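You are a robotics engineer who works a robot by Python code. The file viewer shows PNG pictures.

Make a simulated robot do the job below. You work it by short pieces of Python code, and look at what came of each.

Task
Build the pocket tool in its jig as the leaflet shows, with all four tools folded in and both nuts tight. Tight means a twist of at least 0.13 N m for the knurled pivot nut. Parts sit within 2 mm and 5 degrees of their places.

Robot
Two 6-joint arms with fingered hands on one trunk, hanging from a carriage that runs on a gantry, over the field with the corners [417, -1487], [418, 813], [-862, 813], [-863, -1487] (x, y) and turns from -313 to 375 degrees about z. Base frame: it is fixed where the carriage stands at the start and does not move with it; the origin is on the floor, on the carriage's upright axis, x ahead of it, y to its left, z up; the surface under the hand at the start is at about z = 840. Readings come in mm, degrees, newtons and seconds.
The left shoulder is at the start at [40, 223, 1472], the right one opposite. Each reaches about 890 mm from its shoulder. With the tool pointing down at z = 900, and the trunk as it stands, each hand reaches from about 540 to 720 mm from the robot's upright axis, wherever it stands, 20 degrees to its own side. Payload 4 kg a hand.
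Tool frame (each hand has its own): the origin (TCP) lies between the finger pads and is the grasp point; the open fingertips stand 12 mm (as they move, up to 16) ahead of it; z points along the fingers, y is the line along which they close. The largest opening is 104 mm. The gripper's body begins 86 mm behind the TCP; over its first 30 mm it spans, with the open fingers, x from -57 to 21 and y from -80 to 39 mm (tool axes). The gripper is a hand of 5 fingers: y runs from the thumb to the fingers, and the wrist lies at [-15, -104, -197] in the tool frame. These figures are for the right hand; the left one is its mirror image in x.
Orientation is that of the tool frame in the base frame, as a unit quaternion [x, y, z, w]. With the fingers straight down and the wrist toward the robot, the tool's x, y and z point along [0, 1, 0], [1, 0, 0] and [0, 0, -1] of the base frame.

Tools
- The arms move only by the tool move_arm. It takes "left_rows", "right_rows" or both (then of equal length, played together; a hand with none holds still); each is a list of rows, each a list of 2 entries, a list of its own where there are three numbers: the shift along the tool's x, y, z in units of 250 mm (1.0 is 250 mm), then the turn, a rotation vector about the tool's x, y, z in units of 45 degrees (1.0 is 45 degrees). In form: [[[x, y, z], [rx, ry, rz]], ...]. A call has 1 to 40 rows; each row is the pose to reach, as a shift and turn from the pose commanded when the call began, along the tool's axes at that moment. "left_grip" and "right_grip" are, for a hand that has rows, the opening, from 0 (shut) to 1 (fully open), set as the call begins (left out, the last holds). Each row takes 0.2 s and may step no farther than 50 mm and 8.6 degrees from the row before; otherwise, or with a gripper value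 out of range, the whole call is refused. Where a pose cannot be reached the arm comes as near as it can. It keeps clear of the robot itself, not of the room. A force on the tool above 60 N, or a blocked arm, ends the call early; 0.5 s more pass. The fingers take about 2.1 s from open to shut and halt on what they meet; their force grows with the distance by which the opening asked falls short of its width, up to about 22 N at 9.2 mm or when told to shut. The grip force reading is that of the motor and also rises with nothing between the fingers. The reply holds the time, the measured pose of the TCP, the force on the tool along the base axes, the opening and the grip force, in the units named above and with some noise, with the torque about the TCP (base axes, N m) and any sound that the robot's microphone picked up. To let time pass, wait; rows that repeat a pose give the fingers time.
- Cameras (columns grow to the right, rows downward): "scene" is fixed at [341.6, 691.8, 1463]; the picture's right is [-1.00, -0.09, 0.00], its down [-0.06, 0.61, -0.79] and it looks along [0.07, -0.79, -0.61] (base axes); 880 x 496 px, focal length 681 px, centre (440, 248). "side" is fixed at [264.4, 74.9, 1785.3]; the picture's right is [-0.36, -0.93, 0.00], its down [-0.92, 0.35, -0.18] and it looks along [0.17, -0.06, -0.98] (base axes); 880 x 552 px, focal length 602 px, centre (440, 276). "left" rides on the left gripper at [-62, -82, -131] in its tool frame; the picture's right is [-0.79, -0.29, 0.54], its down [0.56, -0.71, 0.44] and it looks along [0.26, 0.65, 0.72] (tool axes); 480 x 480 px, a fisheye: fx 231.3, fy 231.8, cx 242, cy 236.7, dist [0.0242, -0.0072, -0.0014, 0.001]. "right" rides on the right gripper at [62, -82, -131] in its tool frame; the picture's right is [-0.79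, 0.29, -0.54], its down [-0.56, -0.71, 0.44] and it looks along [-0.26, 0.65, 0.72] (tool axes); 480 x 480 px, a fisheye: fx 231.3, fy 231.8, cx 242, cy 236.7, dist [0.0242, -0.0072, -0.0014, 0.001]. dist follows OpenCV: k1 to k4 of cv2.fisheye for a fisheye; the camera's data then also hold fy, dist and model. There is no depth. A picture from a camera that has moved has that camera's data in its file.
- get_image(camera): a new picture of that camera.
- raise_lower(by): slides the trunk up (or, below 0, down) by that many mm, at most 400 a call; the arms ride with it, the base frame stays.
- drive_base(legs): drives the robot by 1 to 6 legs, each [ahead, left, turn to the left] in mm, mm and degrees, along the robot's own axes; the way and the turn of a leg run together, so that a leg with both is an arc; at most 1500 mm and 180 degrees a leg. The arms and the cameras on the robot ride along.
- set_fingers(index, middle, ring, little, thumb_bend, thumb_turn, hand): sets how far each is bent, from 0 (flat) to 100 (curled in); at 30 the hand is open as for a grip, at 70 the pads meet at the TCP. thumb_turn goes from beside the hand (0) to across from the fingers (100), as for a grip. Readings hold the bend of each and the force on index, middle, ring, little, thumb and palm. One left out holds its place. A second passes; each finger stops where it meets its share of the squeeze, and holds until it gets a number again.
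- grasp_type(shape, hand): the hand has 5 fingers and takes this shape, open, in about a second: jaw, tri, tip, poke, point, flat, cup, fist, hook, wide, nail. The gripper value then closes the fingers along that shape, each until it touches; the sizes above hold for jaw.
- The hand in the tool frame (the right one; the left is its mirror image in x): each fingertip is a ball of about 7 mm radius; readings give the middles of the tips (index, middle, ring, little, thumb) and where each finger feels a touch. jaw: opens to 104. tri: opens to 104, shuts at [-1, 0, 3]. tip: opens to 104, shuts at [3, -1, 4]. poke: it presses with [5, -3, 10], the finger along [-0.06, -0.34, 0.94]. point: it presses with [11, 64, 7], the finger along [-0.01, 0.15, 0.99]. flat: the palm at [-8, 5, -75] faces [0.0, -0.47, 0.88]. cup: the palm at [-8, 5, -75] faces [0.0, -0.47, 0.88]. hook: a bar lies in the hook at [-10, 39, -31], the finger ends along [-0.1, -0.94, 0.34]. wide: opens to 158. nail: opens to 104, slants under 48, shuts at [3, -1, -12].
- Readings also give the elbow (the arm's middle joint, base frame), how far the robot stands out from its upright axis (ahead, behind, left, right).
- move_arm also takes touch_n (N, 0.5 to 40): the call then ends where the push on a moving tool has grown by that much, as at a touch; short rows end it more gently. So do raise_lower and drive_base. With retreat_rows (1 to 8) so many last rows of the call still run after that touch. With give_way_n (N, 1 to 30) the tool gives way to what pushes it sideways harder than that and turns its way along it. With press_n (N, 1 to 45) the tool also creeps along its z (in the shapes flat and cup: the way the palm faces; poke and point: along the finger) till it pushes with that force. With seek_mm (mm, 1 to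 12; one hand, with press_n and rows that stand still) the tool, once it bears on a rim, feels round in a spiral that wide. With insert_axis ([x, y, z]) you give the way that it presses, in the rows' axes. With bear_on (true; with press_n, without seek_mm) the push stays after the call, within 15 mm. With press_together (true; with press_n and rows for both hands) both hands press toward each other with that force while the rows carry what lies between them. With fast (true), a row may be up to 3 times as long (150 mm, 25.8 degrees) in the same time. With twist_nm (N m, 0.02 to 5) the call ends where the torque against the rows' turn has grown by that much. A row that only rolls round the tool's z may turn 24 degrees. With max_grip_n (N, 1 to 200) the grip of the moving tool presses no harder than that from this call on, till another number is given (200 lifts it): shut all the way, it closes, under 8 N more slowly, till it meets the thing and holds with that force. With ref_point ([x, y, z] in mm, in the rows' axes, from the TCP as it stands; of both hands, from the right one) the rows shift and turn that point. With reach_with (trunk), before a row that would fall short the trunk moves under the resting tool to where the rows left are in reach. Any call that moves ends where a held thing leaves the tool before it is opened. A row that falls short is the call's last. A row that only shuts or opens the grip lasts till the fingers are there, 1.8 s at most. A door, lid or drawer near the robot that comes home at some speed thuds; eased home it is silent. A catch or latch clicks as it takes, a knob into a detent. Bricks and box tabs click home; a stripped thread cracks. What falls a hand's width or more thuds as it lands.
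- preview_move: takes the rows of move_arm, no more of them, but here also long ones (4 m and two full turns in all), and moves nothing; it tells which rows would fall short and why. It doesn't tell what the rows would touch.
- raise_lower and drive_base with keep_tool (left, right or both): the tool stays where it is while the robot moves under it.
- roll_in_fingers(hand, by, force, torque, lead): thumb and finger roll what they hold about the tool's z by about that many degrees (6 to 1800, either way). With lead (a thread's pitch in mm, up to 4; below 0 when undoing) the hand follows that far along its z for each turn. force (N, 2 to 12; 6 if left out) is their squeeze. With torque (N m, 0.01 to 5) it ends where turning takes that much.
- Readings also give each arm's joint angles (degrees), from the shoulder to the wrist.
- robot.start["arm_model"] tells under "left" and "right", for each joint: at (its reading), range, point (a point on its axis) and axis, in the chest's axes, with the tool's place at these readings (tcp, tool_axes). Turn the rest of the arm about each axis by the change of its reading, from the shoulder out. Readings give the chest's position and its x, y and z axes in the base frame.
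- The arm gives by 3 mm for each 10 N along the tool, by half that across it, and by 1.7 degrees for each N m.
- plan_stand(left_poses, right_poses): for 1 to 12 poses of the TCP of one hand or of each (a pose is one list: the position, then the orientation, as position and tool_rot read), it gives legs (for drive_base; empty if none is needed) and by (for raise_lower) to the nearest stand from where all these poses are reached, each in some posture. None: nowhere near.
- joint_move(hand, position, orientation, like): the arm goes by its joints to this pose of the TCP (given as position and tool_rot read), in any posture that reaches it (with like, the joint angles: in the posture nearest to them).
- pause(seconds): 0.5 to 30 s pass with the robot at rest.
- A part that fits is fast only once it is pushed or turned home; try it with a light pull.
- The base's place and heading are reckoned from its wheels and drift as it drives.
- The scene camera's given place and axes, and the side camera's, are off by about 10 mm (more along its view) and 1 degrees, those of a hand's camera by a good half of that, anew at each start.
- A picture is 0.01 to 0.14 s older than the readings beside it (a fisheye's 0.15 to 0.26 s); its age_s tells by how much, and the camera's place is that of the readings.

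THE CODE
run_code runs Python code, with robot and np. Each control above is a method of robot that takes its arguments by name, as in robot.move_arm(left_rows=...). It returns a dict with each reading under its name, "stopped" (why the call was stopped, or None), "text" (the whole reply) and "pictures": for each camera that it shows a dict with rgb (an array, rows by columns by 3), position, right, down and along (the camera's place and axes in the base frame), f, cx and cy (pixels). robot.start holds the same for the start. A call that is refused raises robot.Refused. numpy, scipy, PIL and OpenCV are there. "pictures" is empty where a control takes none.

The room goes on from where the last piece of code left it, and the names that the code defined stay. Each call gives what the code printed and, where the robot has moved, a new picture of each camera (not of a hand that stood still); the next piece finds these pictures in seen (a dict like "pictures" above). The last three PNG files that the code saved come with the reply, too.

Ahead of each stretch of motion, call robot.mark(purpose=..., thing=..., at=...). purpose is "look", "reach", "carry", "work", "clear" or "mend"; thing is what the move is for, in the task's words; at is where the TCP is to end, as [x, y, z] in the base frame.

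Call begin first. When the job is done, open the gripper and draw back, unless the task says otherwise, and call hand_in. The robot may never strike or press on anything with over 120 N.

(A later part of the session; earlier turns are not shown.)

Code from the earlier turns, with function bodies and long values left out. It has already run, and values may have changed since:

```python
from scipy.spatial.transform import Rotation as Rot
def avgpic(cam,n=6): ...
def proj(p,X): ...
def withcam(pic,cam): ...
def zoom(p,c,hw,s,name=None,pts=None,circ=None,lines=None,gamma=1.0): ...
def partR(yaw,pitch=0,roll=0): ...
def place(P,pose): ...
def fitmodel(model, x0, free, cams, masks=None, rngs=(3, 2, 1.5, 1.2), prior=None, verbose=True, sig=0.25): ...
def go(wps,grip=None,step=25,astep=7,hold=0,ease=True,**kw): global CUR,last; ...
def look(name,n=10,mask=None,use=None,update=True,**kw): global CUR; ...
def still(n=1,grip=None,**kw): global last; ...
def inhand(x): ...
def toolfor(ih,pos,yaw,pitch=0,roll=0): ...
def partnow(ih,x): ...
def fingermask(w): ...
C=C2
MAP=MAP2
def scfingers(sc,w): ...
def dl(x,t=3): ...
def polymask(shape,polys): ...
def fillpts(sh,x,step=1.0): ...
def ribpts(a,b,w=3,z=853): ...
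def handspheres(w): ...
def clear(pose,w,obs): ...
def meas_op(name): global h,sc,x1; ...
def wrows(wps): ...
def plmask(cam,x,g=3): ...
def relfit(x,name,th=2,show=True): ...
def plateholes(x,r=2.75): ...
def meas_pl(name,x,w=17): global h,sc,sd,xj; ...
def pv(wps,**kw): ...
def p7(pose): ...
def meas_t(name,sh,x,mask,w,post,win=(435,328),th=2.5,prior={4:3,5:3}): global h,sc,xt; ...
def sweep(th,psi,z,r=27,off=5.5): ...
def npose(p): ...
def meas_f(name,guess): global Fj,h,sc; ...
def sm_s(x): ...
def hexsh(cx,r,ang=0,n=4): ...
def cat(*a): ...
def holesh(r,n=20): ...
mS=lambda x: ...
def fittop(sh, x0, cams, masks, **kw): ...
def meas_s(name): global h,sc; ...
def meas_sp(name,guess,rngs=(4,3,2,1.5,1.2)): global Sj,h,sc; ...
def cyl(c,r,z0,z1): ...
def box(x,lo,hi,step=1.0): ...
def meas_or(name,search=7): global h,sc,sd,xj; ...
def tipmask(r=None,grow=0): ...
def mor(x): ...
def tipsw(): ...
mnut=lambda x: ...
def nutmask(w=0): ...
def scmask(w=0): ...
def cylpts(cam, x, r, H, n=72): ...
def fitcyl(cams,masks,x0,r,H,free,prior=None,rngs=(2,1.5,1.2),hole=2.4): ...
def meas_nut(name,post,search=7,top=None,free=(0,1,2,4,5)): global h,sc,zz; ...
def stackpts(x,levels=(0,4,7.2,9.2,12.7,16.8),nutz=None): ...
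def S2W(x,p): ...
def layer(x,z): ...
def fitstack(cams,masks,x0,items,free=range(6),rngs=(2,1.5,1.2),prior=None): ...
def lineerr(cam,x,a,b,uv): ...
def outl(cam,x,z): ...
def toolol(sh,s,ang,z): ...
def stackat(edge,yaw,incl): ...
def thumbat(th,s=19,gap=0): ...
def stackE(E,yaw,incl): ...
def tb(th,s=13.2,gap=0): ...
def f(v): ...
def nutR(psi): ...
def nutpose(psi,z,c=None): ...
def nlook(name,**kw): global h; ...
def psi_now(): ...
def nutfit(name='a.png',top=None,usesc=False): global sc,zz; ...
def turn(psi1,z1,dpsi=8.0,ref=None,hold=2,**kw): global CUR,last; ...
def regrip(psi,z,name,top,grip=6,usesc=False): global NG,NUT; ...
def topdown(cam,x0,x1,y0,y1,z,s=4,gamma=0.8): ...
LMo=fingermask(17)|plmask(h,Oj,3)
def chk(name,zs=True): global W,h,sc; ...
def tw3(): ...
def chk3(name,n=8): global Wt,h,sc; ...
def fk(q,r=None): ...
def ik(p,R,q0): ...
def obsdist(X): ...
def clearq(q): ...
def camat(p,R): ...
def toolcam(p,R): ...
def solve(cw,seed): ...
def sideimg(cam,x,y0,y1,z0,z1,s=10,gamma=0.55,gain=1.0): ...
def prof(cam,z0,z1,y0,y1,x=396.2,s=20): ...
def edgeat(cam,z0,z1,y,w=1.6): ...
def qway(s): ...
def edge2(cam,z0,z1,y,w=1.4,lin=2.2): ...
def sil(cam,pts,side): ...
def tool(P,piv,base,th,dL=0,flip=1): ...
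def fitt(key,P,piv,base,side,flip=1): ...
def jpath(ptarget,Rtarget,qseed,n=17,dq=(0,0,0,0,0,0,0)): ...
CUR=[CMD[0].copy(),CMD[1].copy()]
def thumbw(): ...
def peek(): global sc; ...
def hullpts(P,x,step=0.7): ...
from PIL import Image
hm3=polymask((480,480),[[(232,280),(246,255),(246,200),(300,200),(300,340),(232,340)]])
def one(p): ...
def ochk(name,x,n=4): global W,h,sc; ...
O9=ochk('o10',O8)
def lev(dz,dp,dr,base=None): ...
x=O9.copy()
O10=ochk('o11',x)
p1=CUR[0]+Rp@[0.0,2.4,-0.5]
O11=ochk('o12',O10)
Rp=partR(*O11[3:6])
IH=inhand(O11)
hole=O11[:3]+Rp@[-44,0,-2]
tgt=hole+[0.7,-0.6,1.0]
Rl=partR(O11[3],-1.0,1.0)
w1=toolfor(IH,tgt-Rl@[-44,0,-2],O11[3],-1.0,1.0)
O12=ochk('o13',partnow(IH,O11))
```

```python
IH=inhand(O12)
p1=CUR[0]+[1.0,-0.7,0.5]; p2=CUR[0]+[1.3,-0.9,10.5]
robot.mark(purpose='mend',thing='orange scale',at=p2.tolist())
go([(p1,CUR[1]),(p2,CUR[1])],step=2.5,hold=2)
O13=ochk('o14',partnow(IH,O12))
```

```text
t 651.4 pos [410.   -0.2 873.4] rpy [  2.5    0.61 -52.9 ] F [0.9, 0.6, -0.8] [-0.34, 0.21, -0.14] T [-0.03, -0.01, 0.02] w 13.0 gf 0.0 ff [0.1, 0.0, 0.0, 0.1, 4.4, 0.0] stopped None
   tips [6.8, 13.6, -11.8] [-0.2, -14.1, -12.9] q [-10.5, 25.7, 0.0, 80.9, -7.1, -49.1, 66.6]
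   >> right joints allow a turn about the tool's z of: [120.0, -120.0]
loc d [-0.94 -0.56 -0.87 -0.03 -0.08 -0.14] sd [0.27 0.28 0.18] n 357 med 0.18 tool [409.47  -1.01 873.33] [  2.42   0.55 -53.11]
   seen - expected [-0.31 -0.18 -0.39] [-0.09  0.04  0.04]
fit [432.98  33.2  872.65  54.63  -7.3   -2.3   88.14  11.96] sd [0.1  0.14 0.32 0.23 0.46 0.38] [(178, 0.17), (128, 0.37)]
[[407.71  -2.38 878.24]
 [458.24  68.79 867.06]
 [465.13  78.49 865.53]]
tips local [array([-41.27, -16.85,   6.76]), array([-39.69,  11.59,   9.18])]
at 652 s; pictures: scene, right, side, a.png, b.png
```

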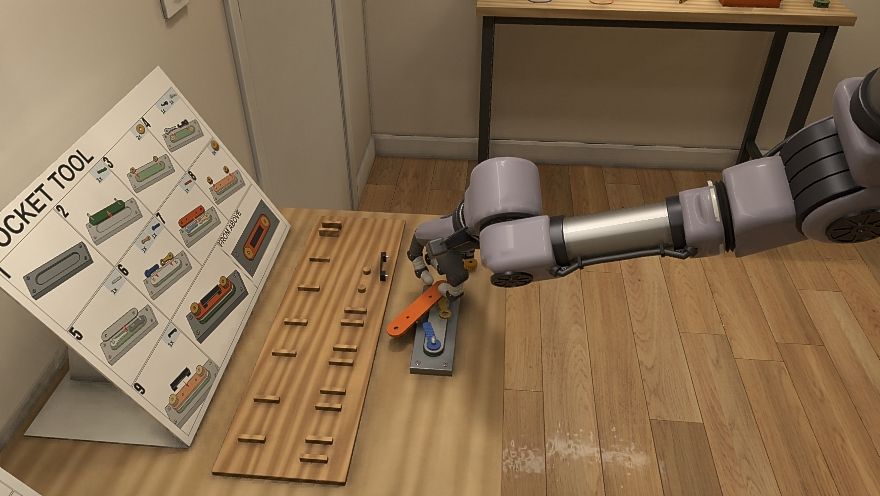

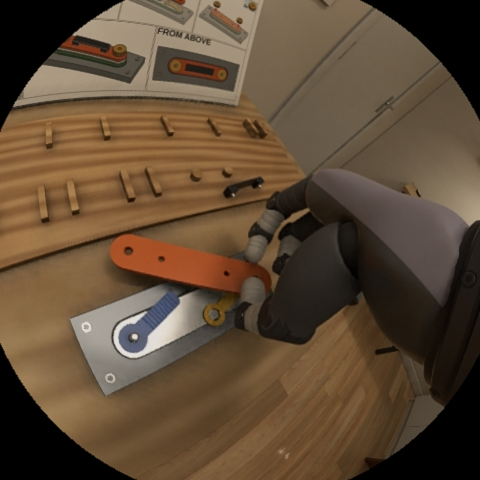

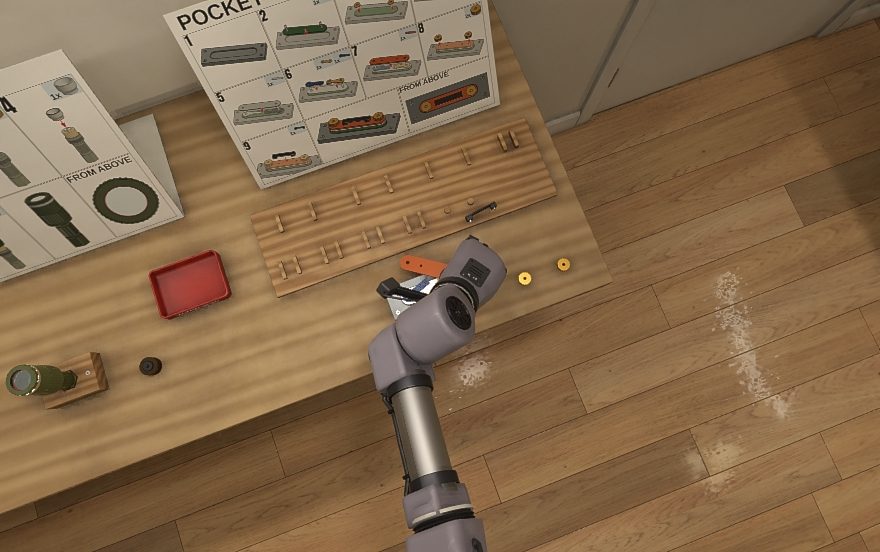

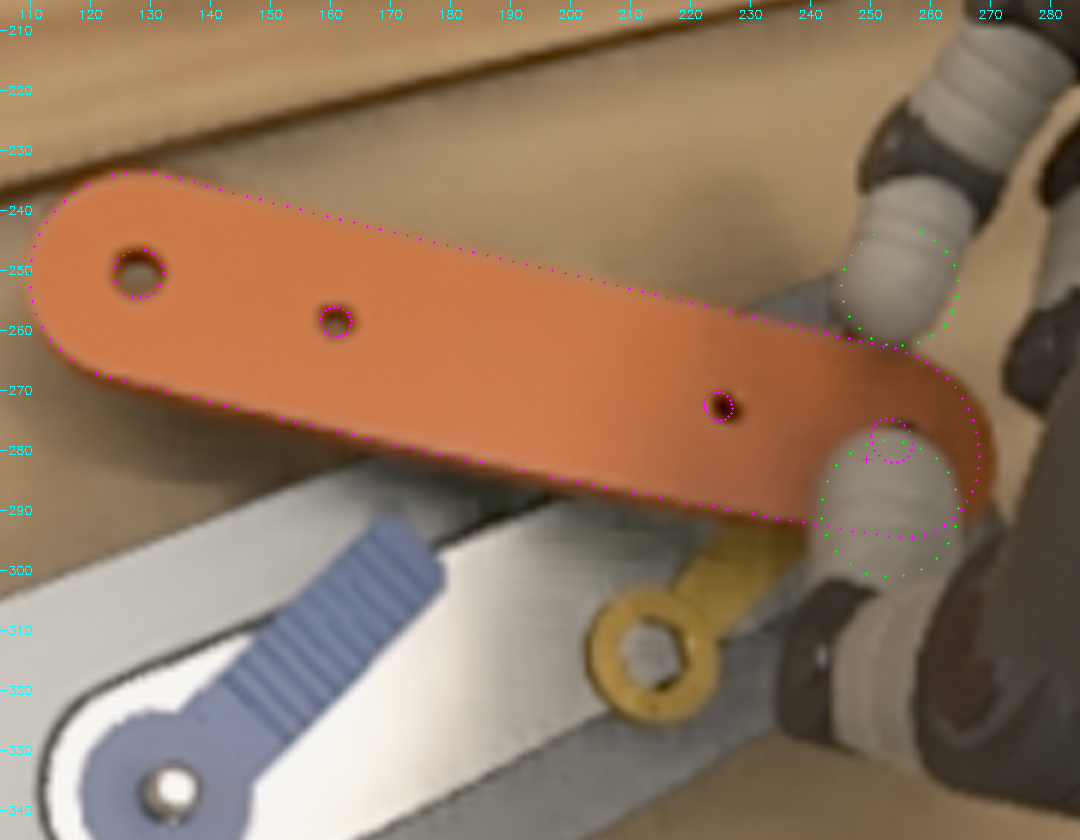

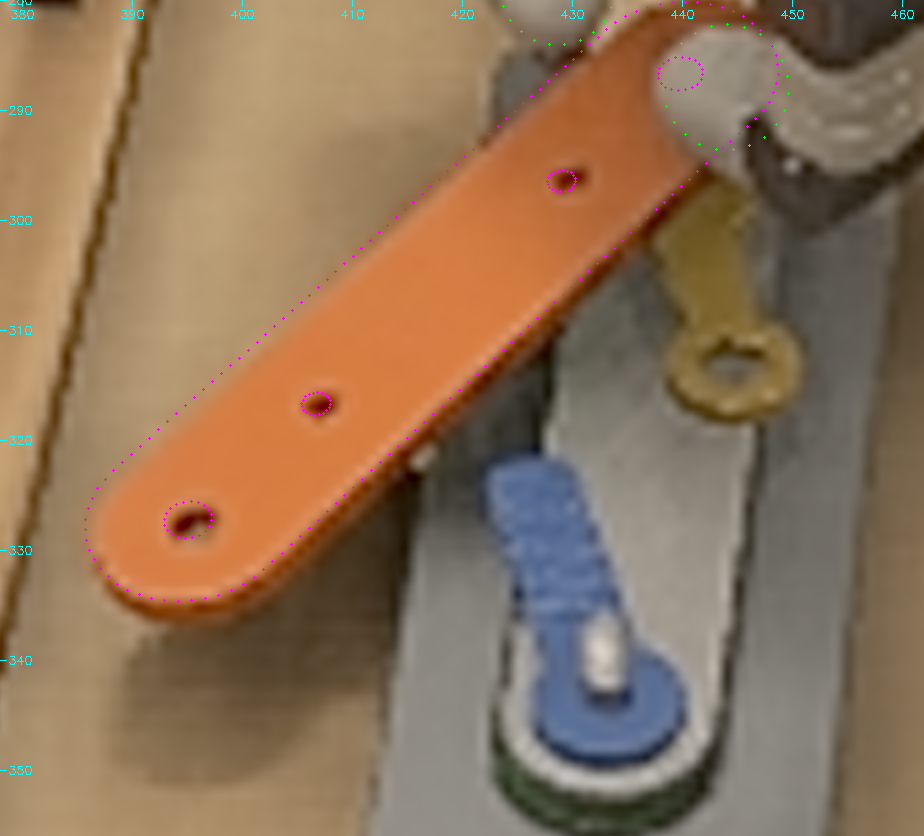

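```python
IH=inhand(O13)
wa=toolfor(IH,[462,40,876],62,-2,-2); wb=toolfor(IH,[500,60,873],80,0,-1); wc=toolfor(IH,[519,72,865],90,0,0)
robot.mark(purpose='mend',thing='orange scale',at=wc[0].tolist())
go([wa,wb,wc],step=14,astep=5,hold=2)
h=look('o15',4,LMo); sc=withcam(avgpic('scene',4),C['scene'])
x=partnow(IH,O13); print(x)
zoom(h,(215,265),(110,80),5,'a.png',gamma=0.7,lines=[place(mor(x)[0],x)])
zoom(sc,tuple(proj(sc,x[:3])),(50,50),9,'b.png',gamma=0.7,lines=[place(mor(x)[0],x)])
```

```text
t 654.2 pos [520.2  32.1 858.5] rpy [  8.76   5.1  -17.09] F [-0.8, -0.4, 0.0] [0.45, 0.12, -0.61] T [-0.03, -0.03, 0.04] w 13.6 gf 0.1 ff [0.0, 0.0, 0.0, 0.1, 4.3, 0.1] stopped None
   tips [6.8, 13.6, -11.8] [1.2, -15.3, -13.1] q [11.6, 25.7, 0.0, 60.4, 33.4, -42.4, 3.1]
   >> right joints allow a turn about the tool's z of: [90.0, -40.0]
loc d [-0.72 -0.99 -0.49 -0.04 -0.16  0.01] sd [0.27 0.19 0.19] n 404 med 0.14 tool [519.46  31.   858.67] [  8.57   4.99 -17.25]
   seen - expected [ 0.01  0.24 -1.7 ] [-0.1   0.07  0.35]
[518.77  72.25 863.22  90.35  -0.1    0.07  88.14  11.96]
at 654 s; pictures: scene, right, side, a.png, b.png
```

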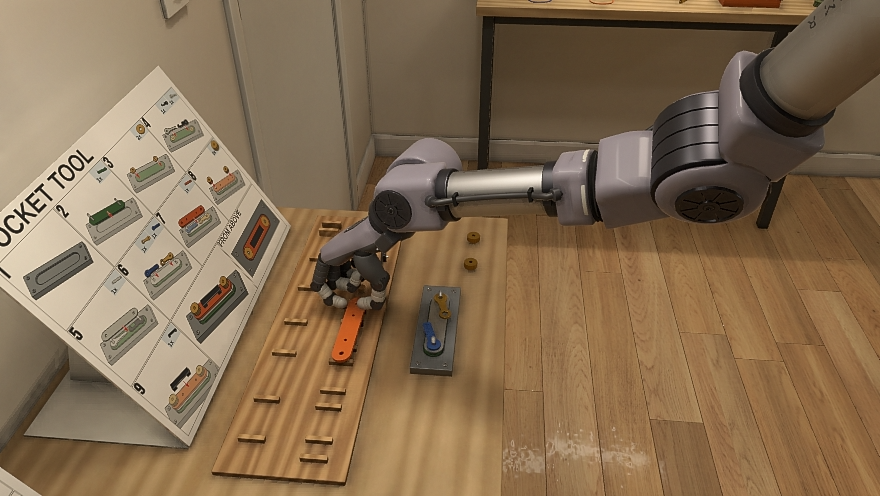

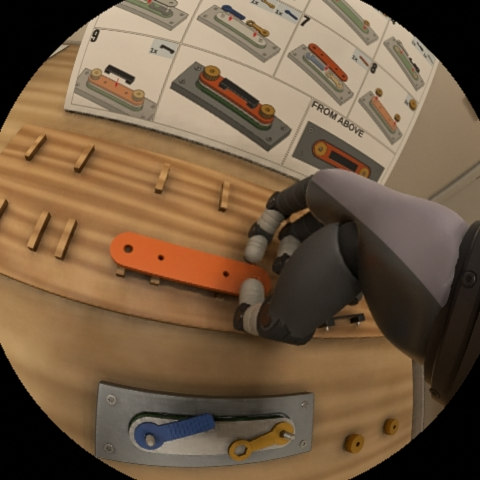

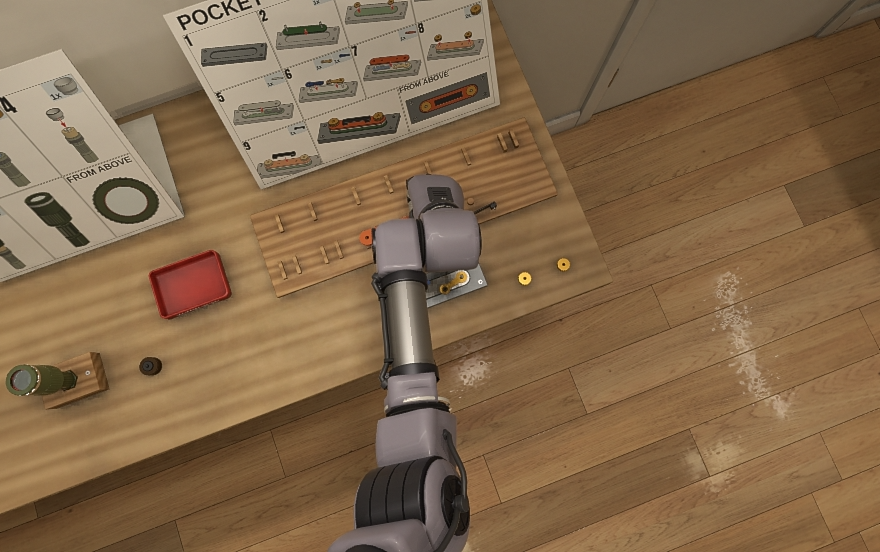

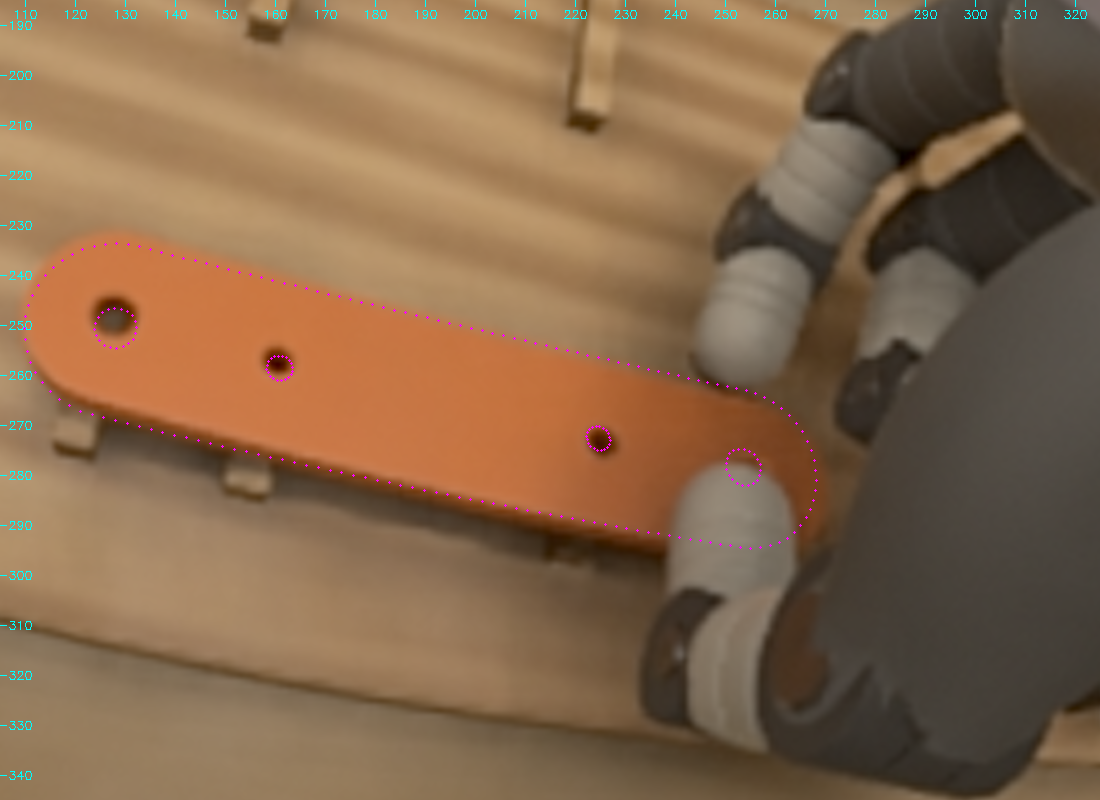

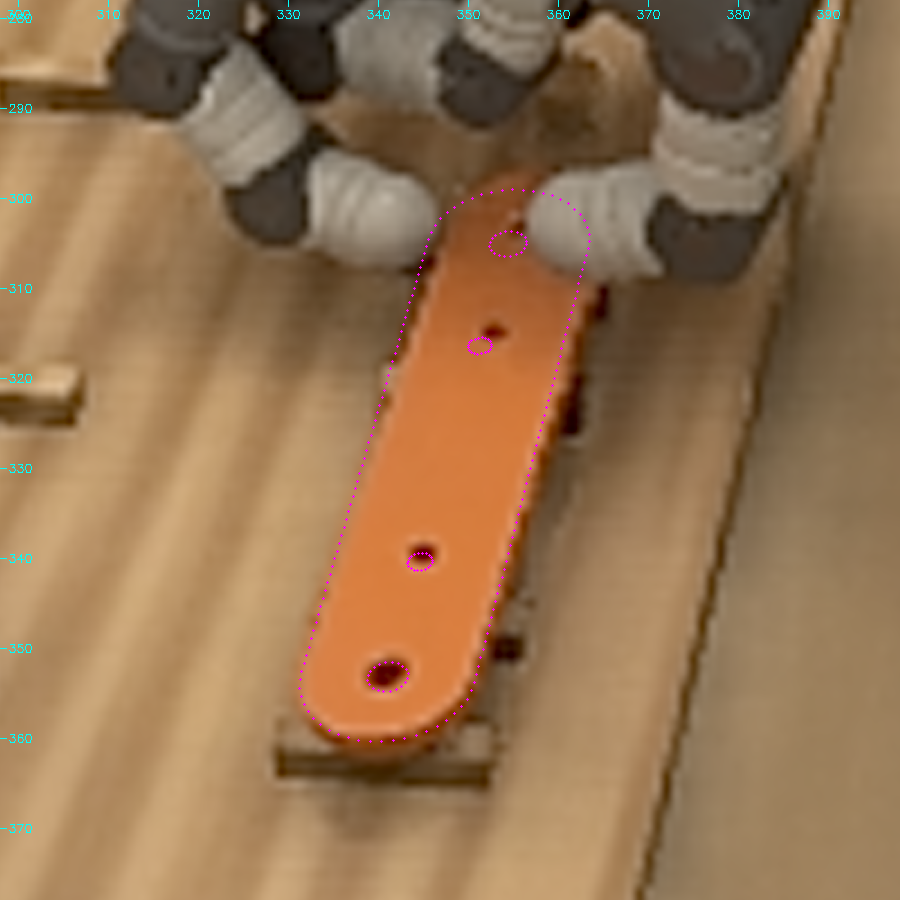

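```python
smk3=polymask((496,880),[[(300,270),(400,270),(400,312),(356,311),(345,309),(300,309)]])
O14=fitmodel(mor,x,range(6),[h,sc],[hm3,smk3],rngs=(4,3,2.5,2,1.5,1.2)); Rp=partR(*O14[3:6])
print(place(np.array([[-44,0],[44,0],[56,0]]),O14)); W=tipsw(); print('tips local',[(Rp.T@(w-O14[:3])) for w in W],W)
zoom(h,(215,265),(110,80),5,'a.png',gamma=0.7,lines=[place(mor(O14)[0],O14)],circ=[(W[0],7),(W[1],7.5)])
zoom(sc,tuple(proj(sc,x[:3])),(50,50),9,'b.png',gamma=0.7,lines=[place(mor(O14)[0],O14)],circ=[(W[0],7),(W[1],7.5)])
```

```text
fit [517.77  72.77 866.18  87.78  -1.83   2.99  88.14  11.96] sd [0.07 0.06 0.17 0.12 0.24 0.37] [(180, 0.13), (180, 0.58)]
[[516.07  28.83 867.59]
 [519.47 116.72 864.78]
 [519.94 128.7  864.4 ]]
tips local [array([-41.04, -19.55,   3.57]), array([-39.21,   9.83,   5.07])] [array([535.88,  31.1 , 870.04]), array([506.72,  34.16, 873.  ])]
at 654 s; pictures: a.png, b.png
```

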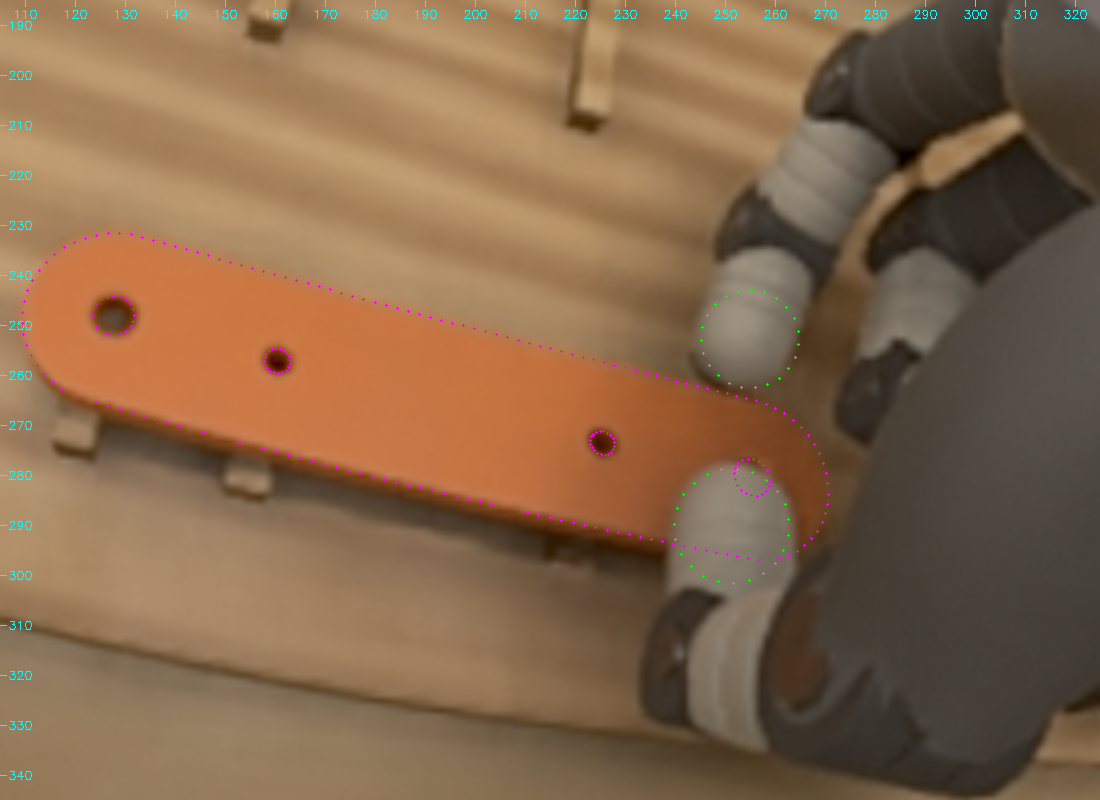

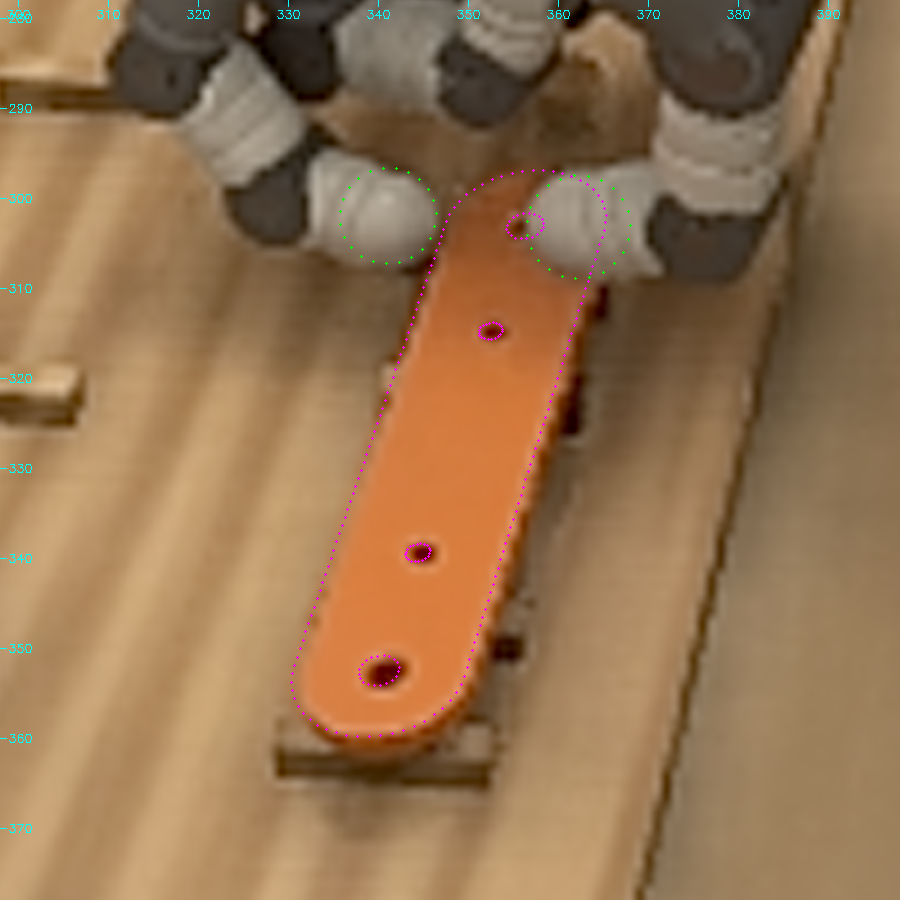

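```python
im=topdown(h,480,620,0,290,853.2,s=3); Image.fromarray(im).save('a.png')
sc=withcam(avgpic('scene',8),C['scene'])
im=topdown(sc,480,620,0,290,853.2,s=3); Image.fromarray(im).save('b.png')
print(type(MAP), len(MAP) if hasattr(MAP,'__len__') else '')
```

```text
<class 'dict'> 2
at 654 s; pictures: a.png, b.png
```

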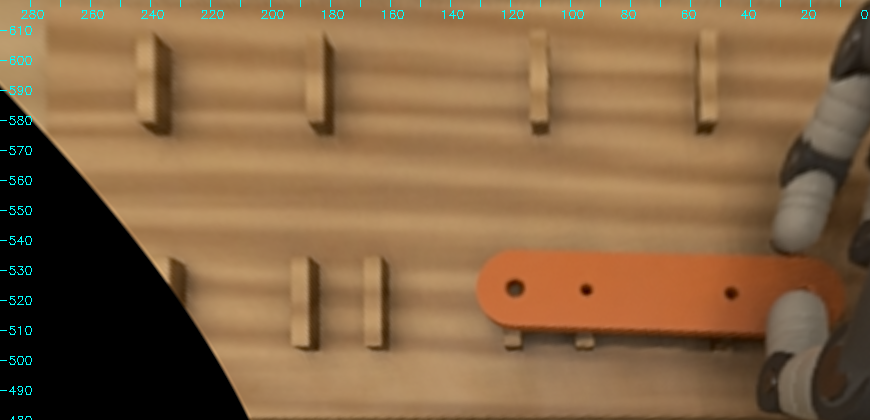

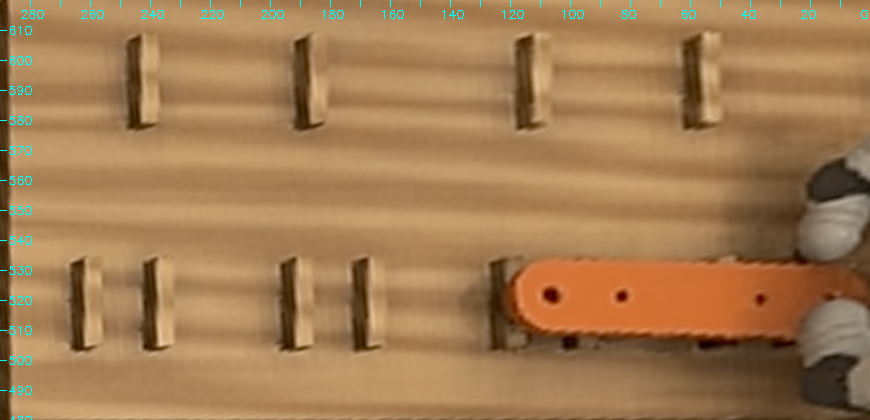

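```python
IH=inhand(O14)
wa=toolfor(IH,[535,125,867],89,0,0); wb=toolfor(IH,[549,169.7,859.5],90,0,-2)
robot.mark(purpose='mend',thing='orange scale',at=wb[0].tolist())
go([wa,wb],step=16,astep=5,hold=2)
h=look('o16',6,LMo); sc=withcam(avgpic('scene',6),C['scene'])
x=partnow(IH,O14); print(x)
smk4=scfingers(sc,14)
O15=fitmodel(mor,x,range(6),[h,sc],[hm3,smk4],rngs=(4,3,2.5,2,1.5,1.2)); Rp=partR(*O15[3:6])
print(place(np.array([[-44,0],[44,0],[56,0]]),O15)); W=tipsw(); print('tips local',[(Rp.T@(w-O15[:3])) for w in W],W)
zoom(h,(215,265),(110,80),5,'a.png',gamma=0.7,lines=[place(mor(O15)[0],O15)],circ=[(W[0],7),(W[1],7.5)])
zoom(sc,tuple(proj(sc,x[:3])),(55,55),8,'b.png',gamma=0.7,lines=[place(mor(O15)[0],O15)],circ=[(W[0],7),(W[1],7.5)])
```

```text
t 656.5 pos [553.5 128.6 853.3] rpy [ 11.74   1.   -15.26] F [-0.2, -0.9, 0.3] [0.28, 0.05, -0.51] T [0.02, -0.02, -0.02] w 14.0 gf 0.1 ff [0.0, 0.1, 0.0, 0.1, 4.2, 0.0] stopped None
   tips [6.8, 13.6, -11.8] [1.0, -15.4, -12.3] q [11.0, 15.7, 0.0, 64.6, 23.2, -39.1, 7.7]
   >> right joints allow a turn about the tool's z of: [90.0, -50.0]
loc d [-0.55 -0.31  1.07  0.    0.05 -0.16] sd [0.26 0.28 0.2 ] n 321 med 0.18 tool [553.61 129.43 852.08] [ 11.79   0.88 -15.27]
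   seen - expected [0.55 1.15 1.09] [ 0.23  0.18 -0.47]
[549.92 170.84 860.77  89.52   0.23  -1.81  88.14  11.96]
fit [549.07 171.03 859.98  90.18   0.4   -1.14  88.14  11.96] sd [0.06 0.05 0.13 0.09 0.16 0.33] [(181, 0.14), (209, 0.26)]
[[549.21 127.03 859.67]
 [548.94 215.03 860.29]
 [548.9  227.03 860.37]]
tips local [array([-41.43, -19.9 ,   4.72]), array([-39.27,   9.6 ,   5.03])] [array([569.  , 129.63, 864.79]), array([539.5 , 131.7 , 864.54])]
at 657 s; pictures: scene, right, side, a.png, b.png
```

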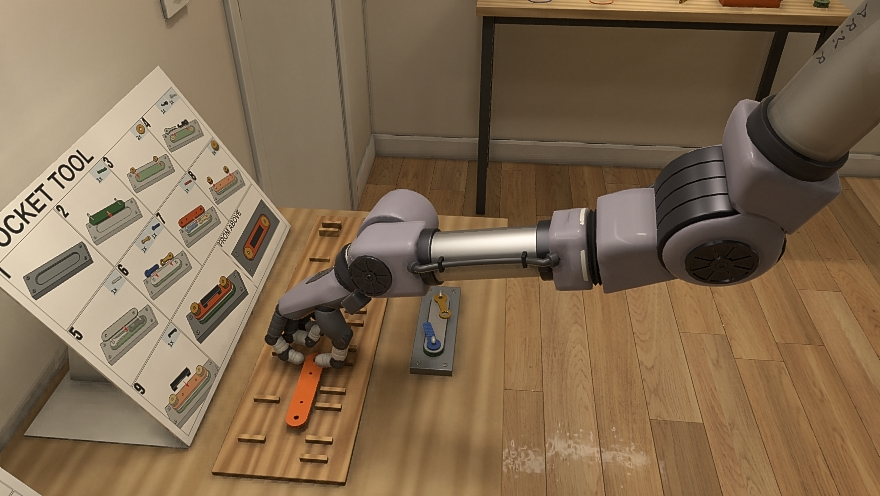

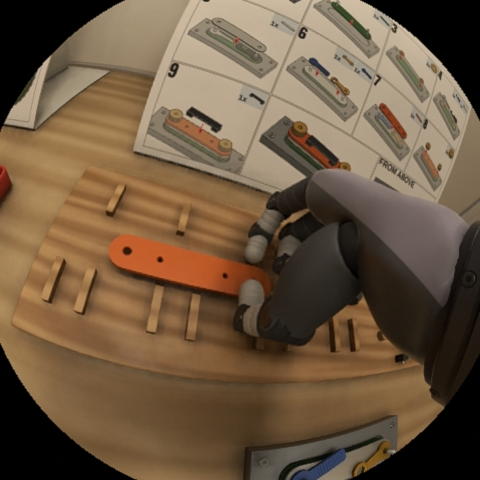

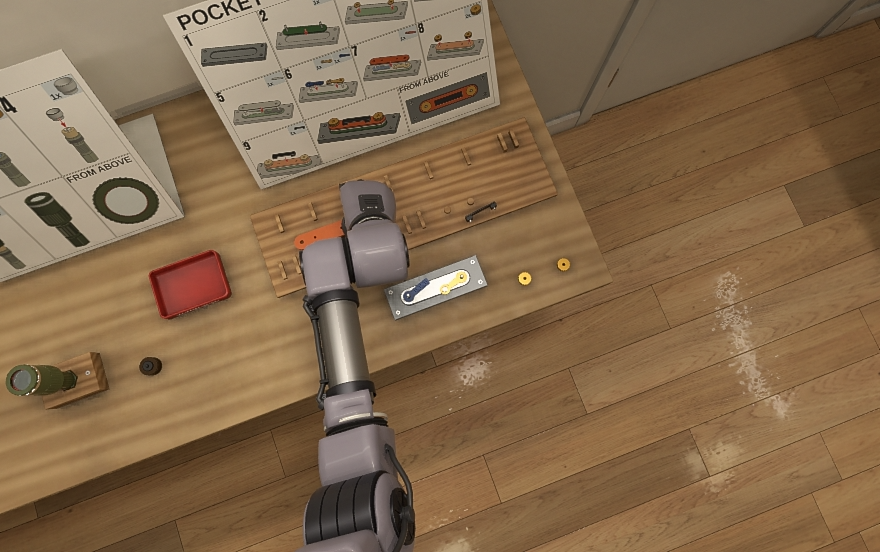

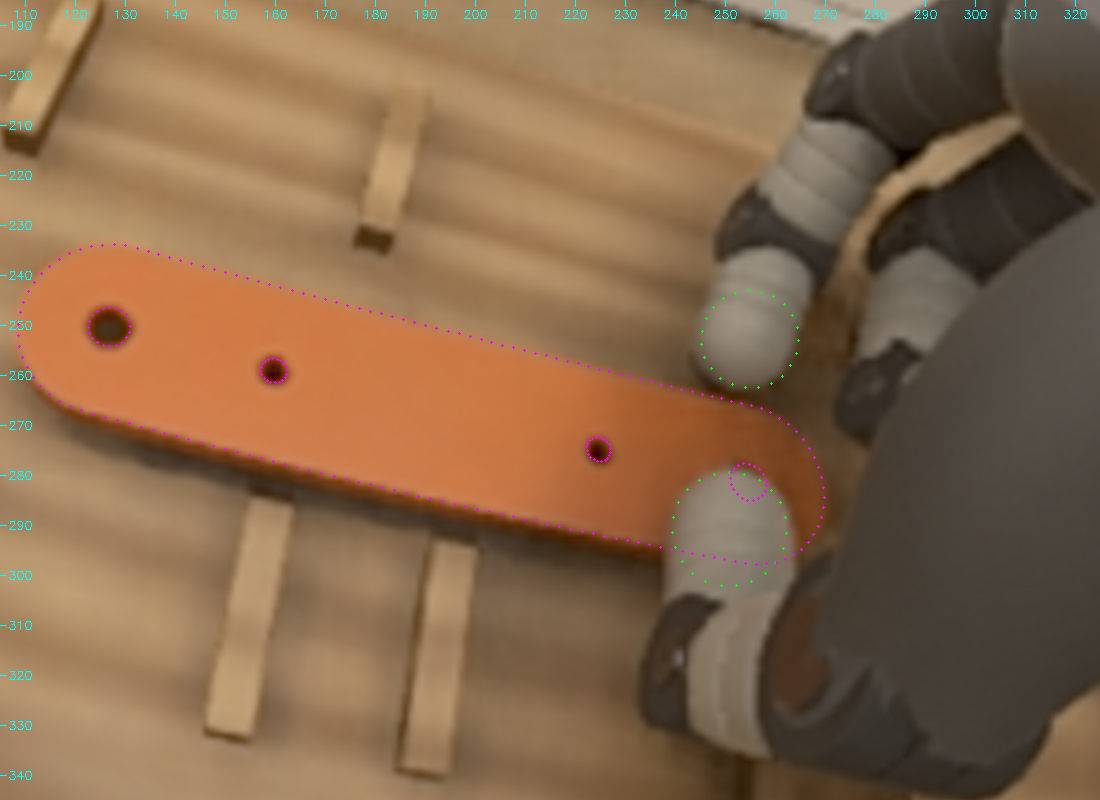

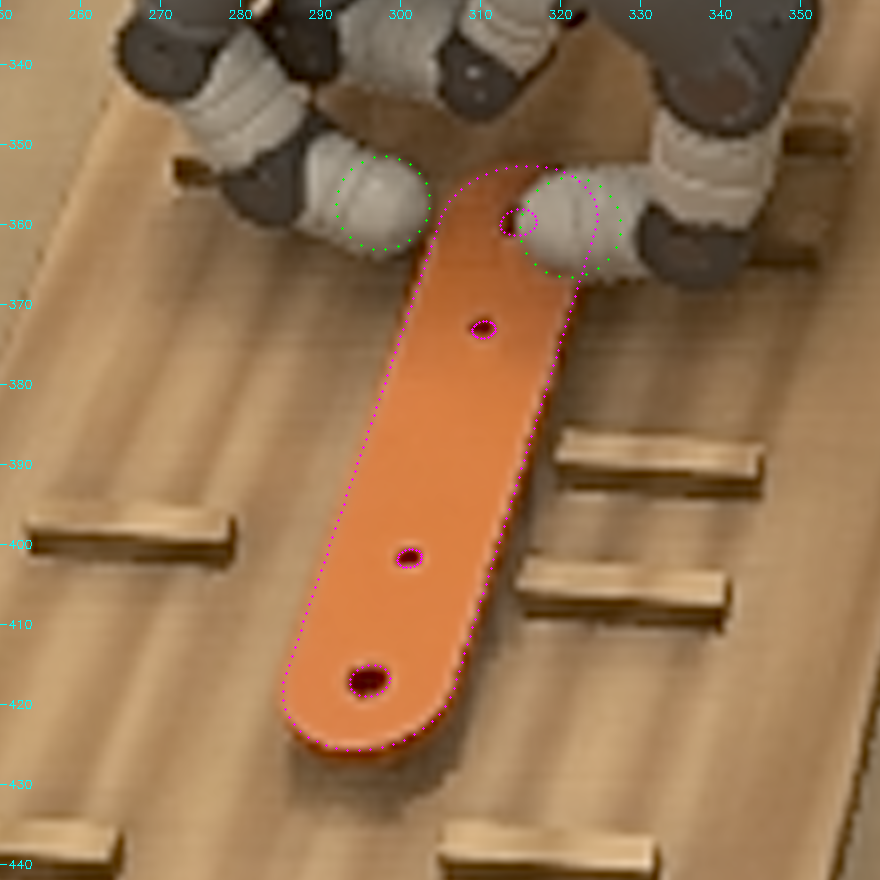

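```python
p1=CUR[0]+[-1.0,-1.3,-6.8]
robot.mark(purpose='mend',thing='orange scale',at=p1.tolist())
go([(p1,CUR[1])],step=3,hold=1,touch_n=2.5)
still(4,grip=42/104)
h=look('o17',6,LMo); sc=withcam(avgpic('scene',6),C['scene'])
x=O15.copy(); x[:6]=[546.5,169.7,851.2,90,0,0]
O16=fitmodel(mor,x,range(6),[h,sc],[fingermask(42),scfingers(sc,42)],rngs=(4,3,2.5,2,1.5,1.2)); Rp=partR(*O16[3:6])
W=tipsw(); print('tips local',[(Rp.T@(w-O16[:3])) for w in W],W)
zoom(h,(215,265),(110,80),5,'a.png',gamma=0.7,lines=[place(mor(O16)[0],O16)],circ=[(W[0],7),(W[1],7.5)])
zoom(sc,tuple(proj(sc,x[:3])),(55,55),8,'b.png',gamma=0.7,lines=[place(mor(O16)[0],O16)],circ=[(W[0],7),(W[1],7.5)])
```

```text
t 657.9 pos [552.2 129.  845.1] rpy [ 11.77   0.83 -15.11] F [-0.5, -0.1, 0.5]  T [0.0, -0.01, 0.02] w 13.8 gf 0.1 ff [0.0, 0.0, 0.0, 0.1, 4.2, 0.0] stopped None
   tips [6.8, 13.6, -11.8] [0.2, -15.2, -12.6] q [11.5, 15.6, 0.0, 62.5, 24.0, -37.7, 6.5]
   >> right joints allow a turn about the tool's z of: [90.0, -50.0]
t 659.5 pos [552.6 128.8 845.3] rpy [ 11.77   0.83 -15.11] F [-0.2, -0.7, 0.6] [0.55, -0.2, -0.18] T [-0.01, 0.03, -0.01] w 41.9 gf 0.1 ff [0.1, 0.0, 0.0, 0.1, 0.1, 0.0] stopped None
   tips [7.7, 27.3, -11.3] [-0.7, -28.5, -12.9] q [11.6, 15.7, 0.0, 62.4, 24.1, -37.8, 6.5]
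   >> right joints allow a turn about the tool's z of: [90.0, -50.0]
   touch None
loc d [-0.61  0.77  1.51 -0.01  0.03 -0.15] sd [0.27 0.27 0.19] n 306 med 0.17 tool [552.48 127.26 844.68] [ 11.82   0.85 -15.26]
   seen - expected [-0.14 -0.87 -0.6 ] [ 0.02 -0.04  0.01]
fit [547.16 170.83 850.86  88.71  -0.12  -1.4   88.14  11.96] sd [0.05 0.05 0.1  0.07 0.11 0.33] [(226, 0.18), (236, 0.19)]
tips local [array([-45.27, -35.33,   5.08]), array([-40.09,  20.85,   7.13])] [array([581.33, 124.8 , 856.9 ]), array([525.25, 131.24, 857.57])]
at 660 s; pictures: scene, right, side, a.png, b.png
```

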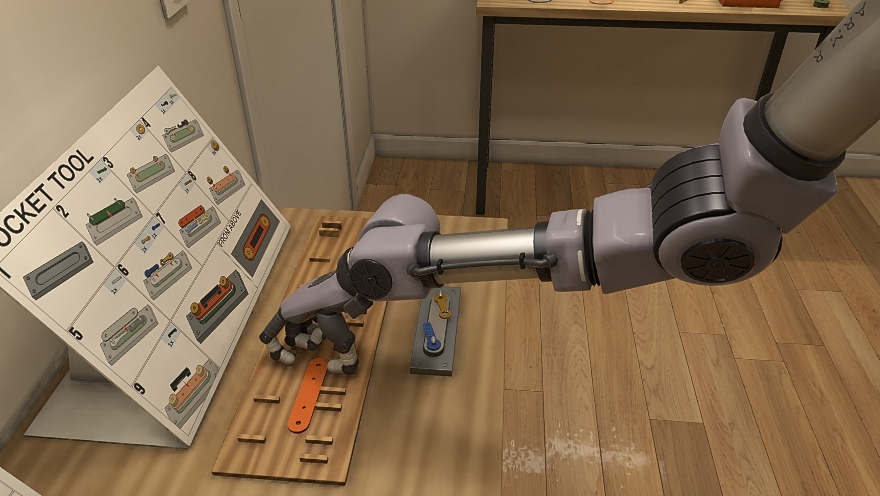

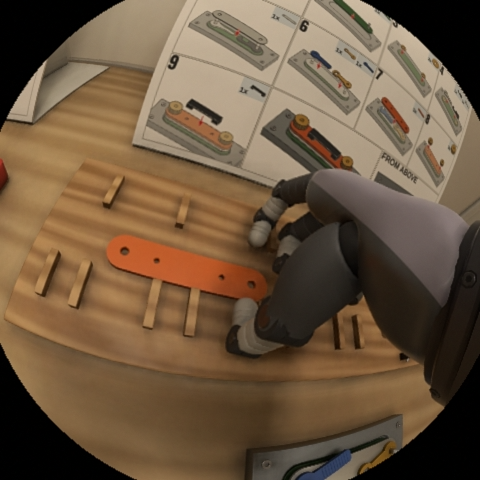

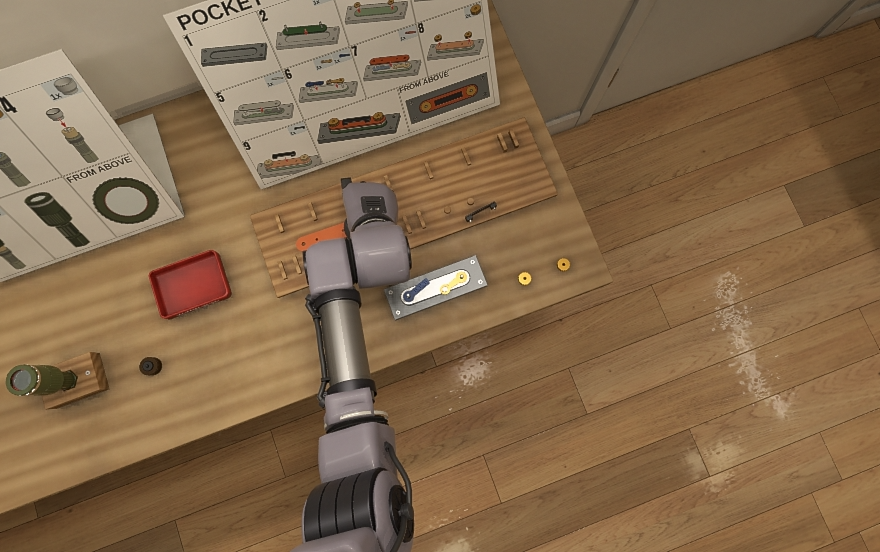

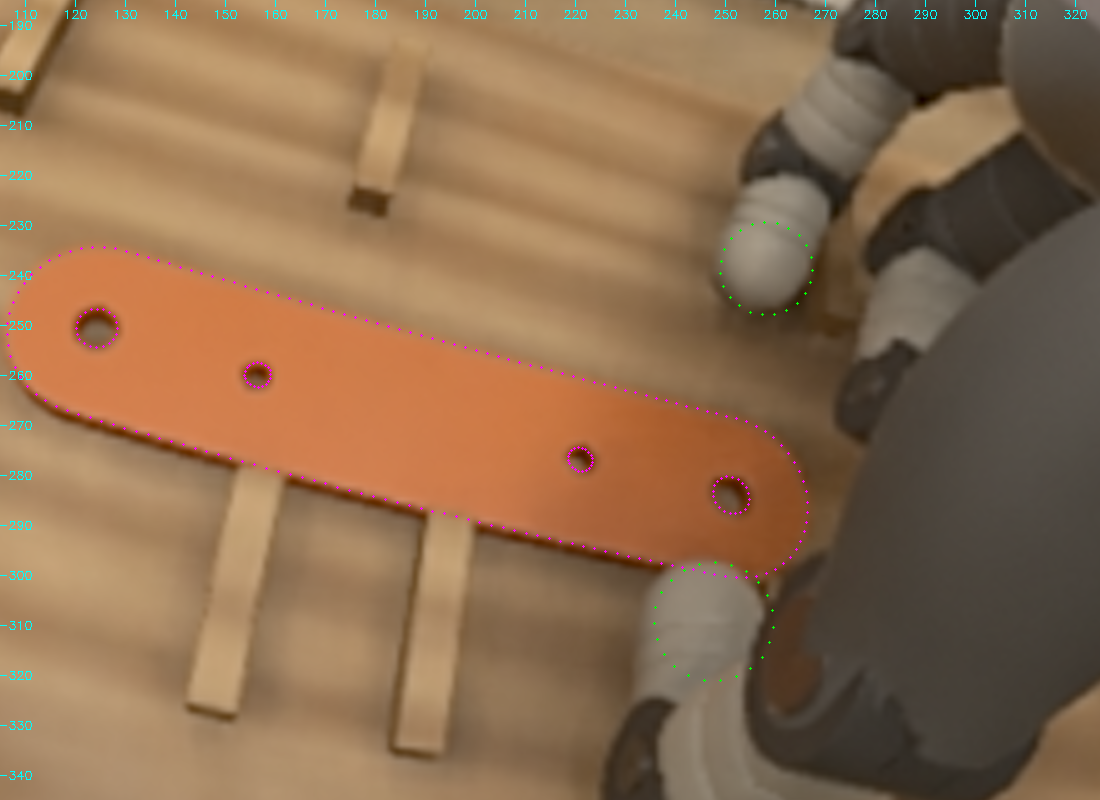

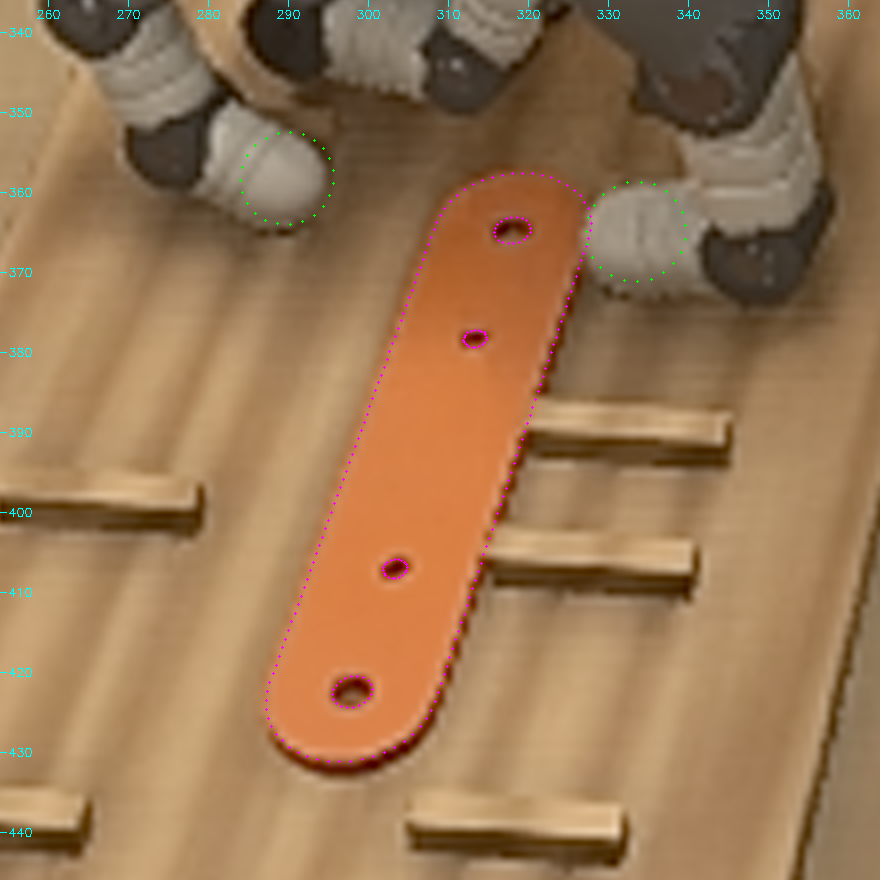

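```python
sc=withcam(avgpic('scene',24),C['scene']); sd=withcam(avgpic('side',24),C['side'])
zoom(sc,(435,325),(32,45),11,'a.png',gamma=0.7)
zoom(sd,(436,287),(48,34),11,'b.png',gamma=1.3)
im=topdown(sc,380,440,-30,115,857.3,s=7); Image.fromarray(im).save('c.png')
```

```text
at 660 s; pictures: a.png, b.png, c.png
```

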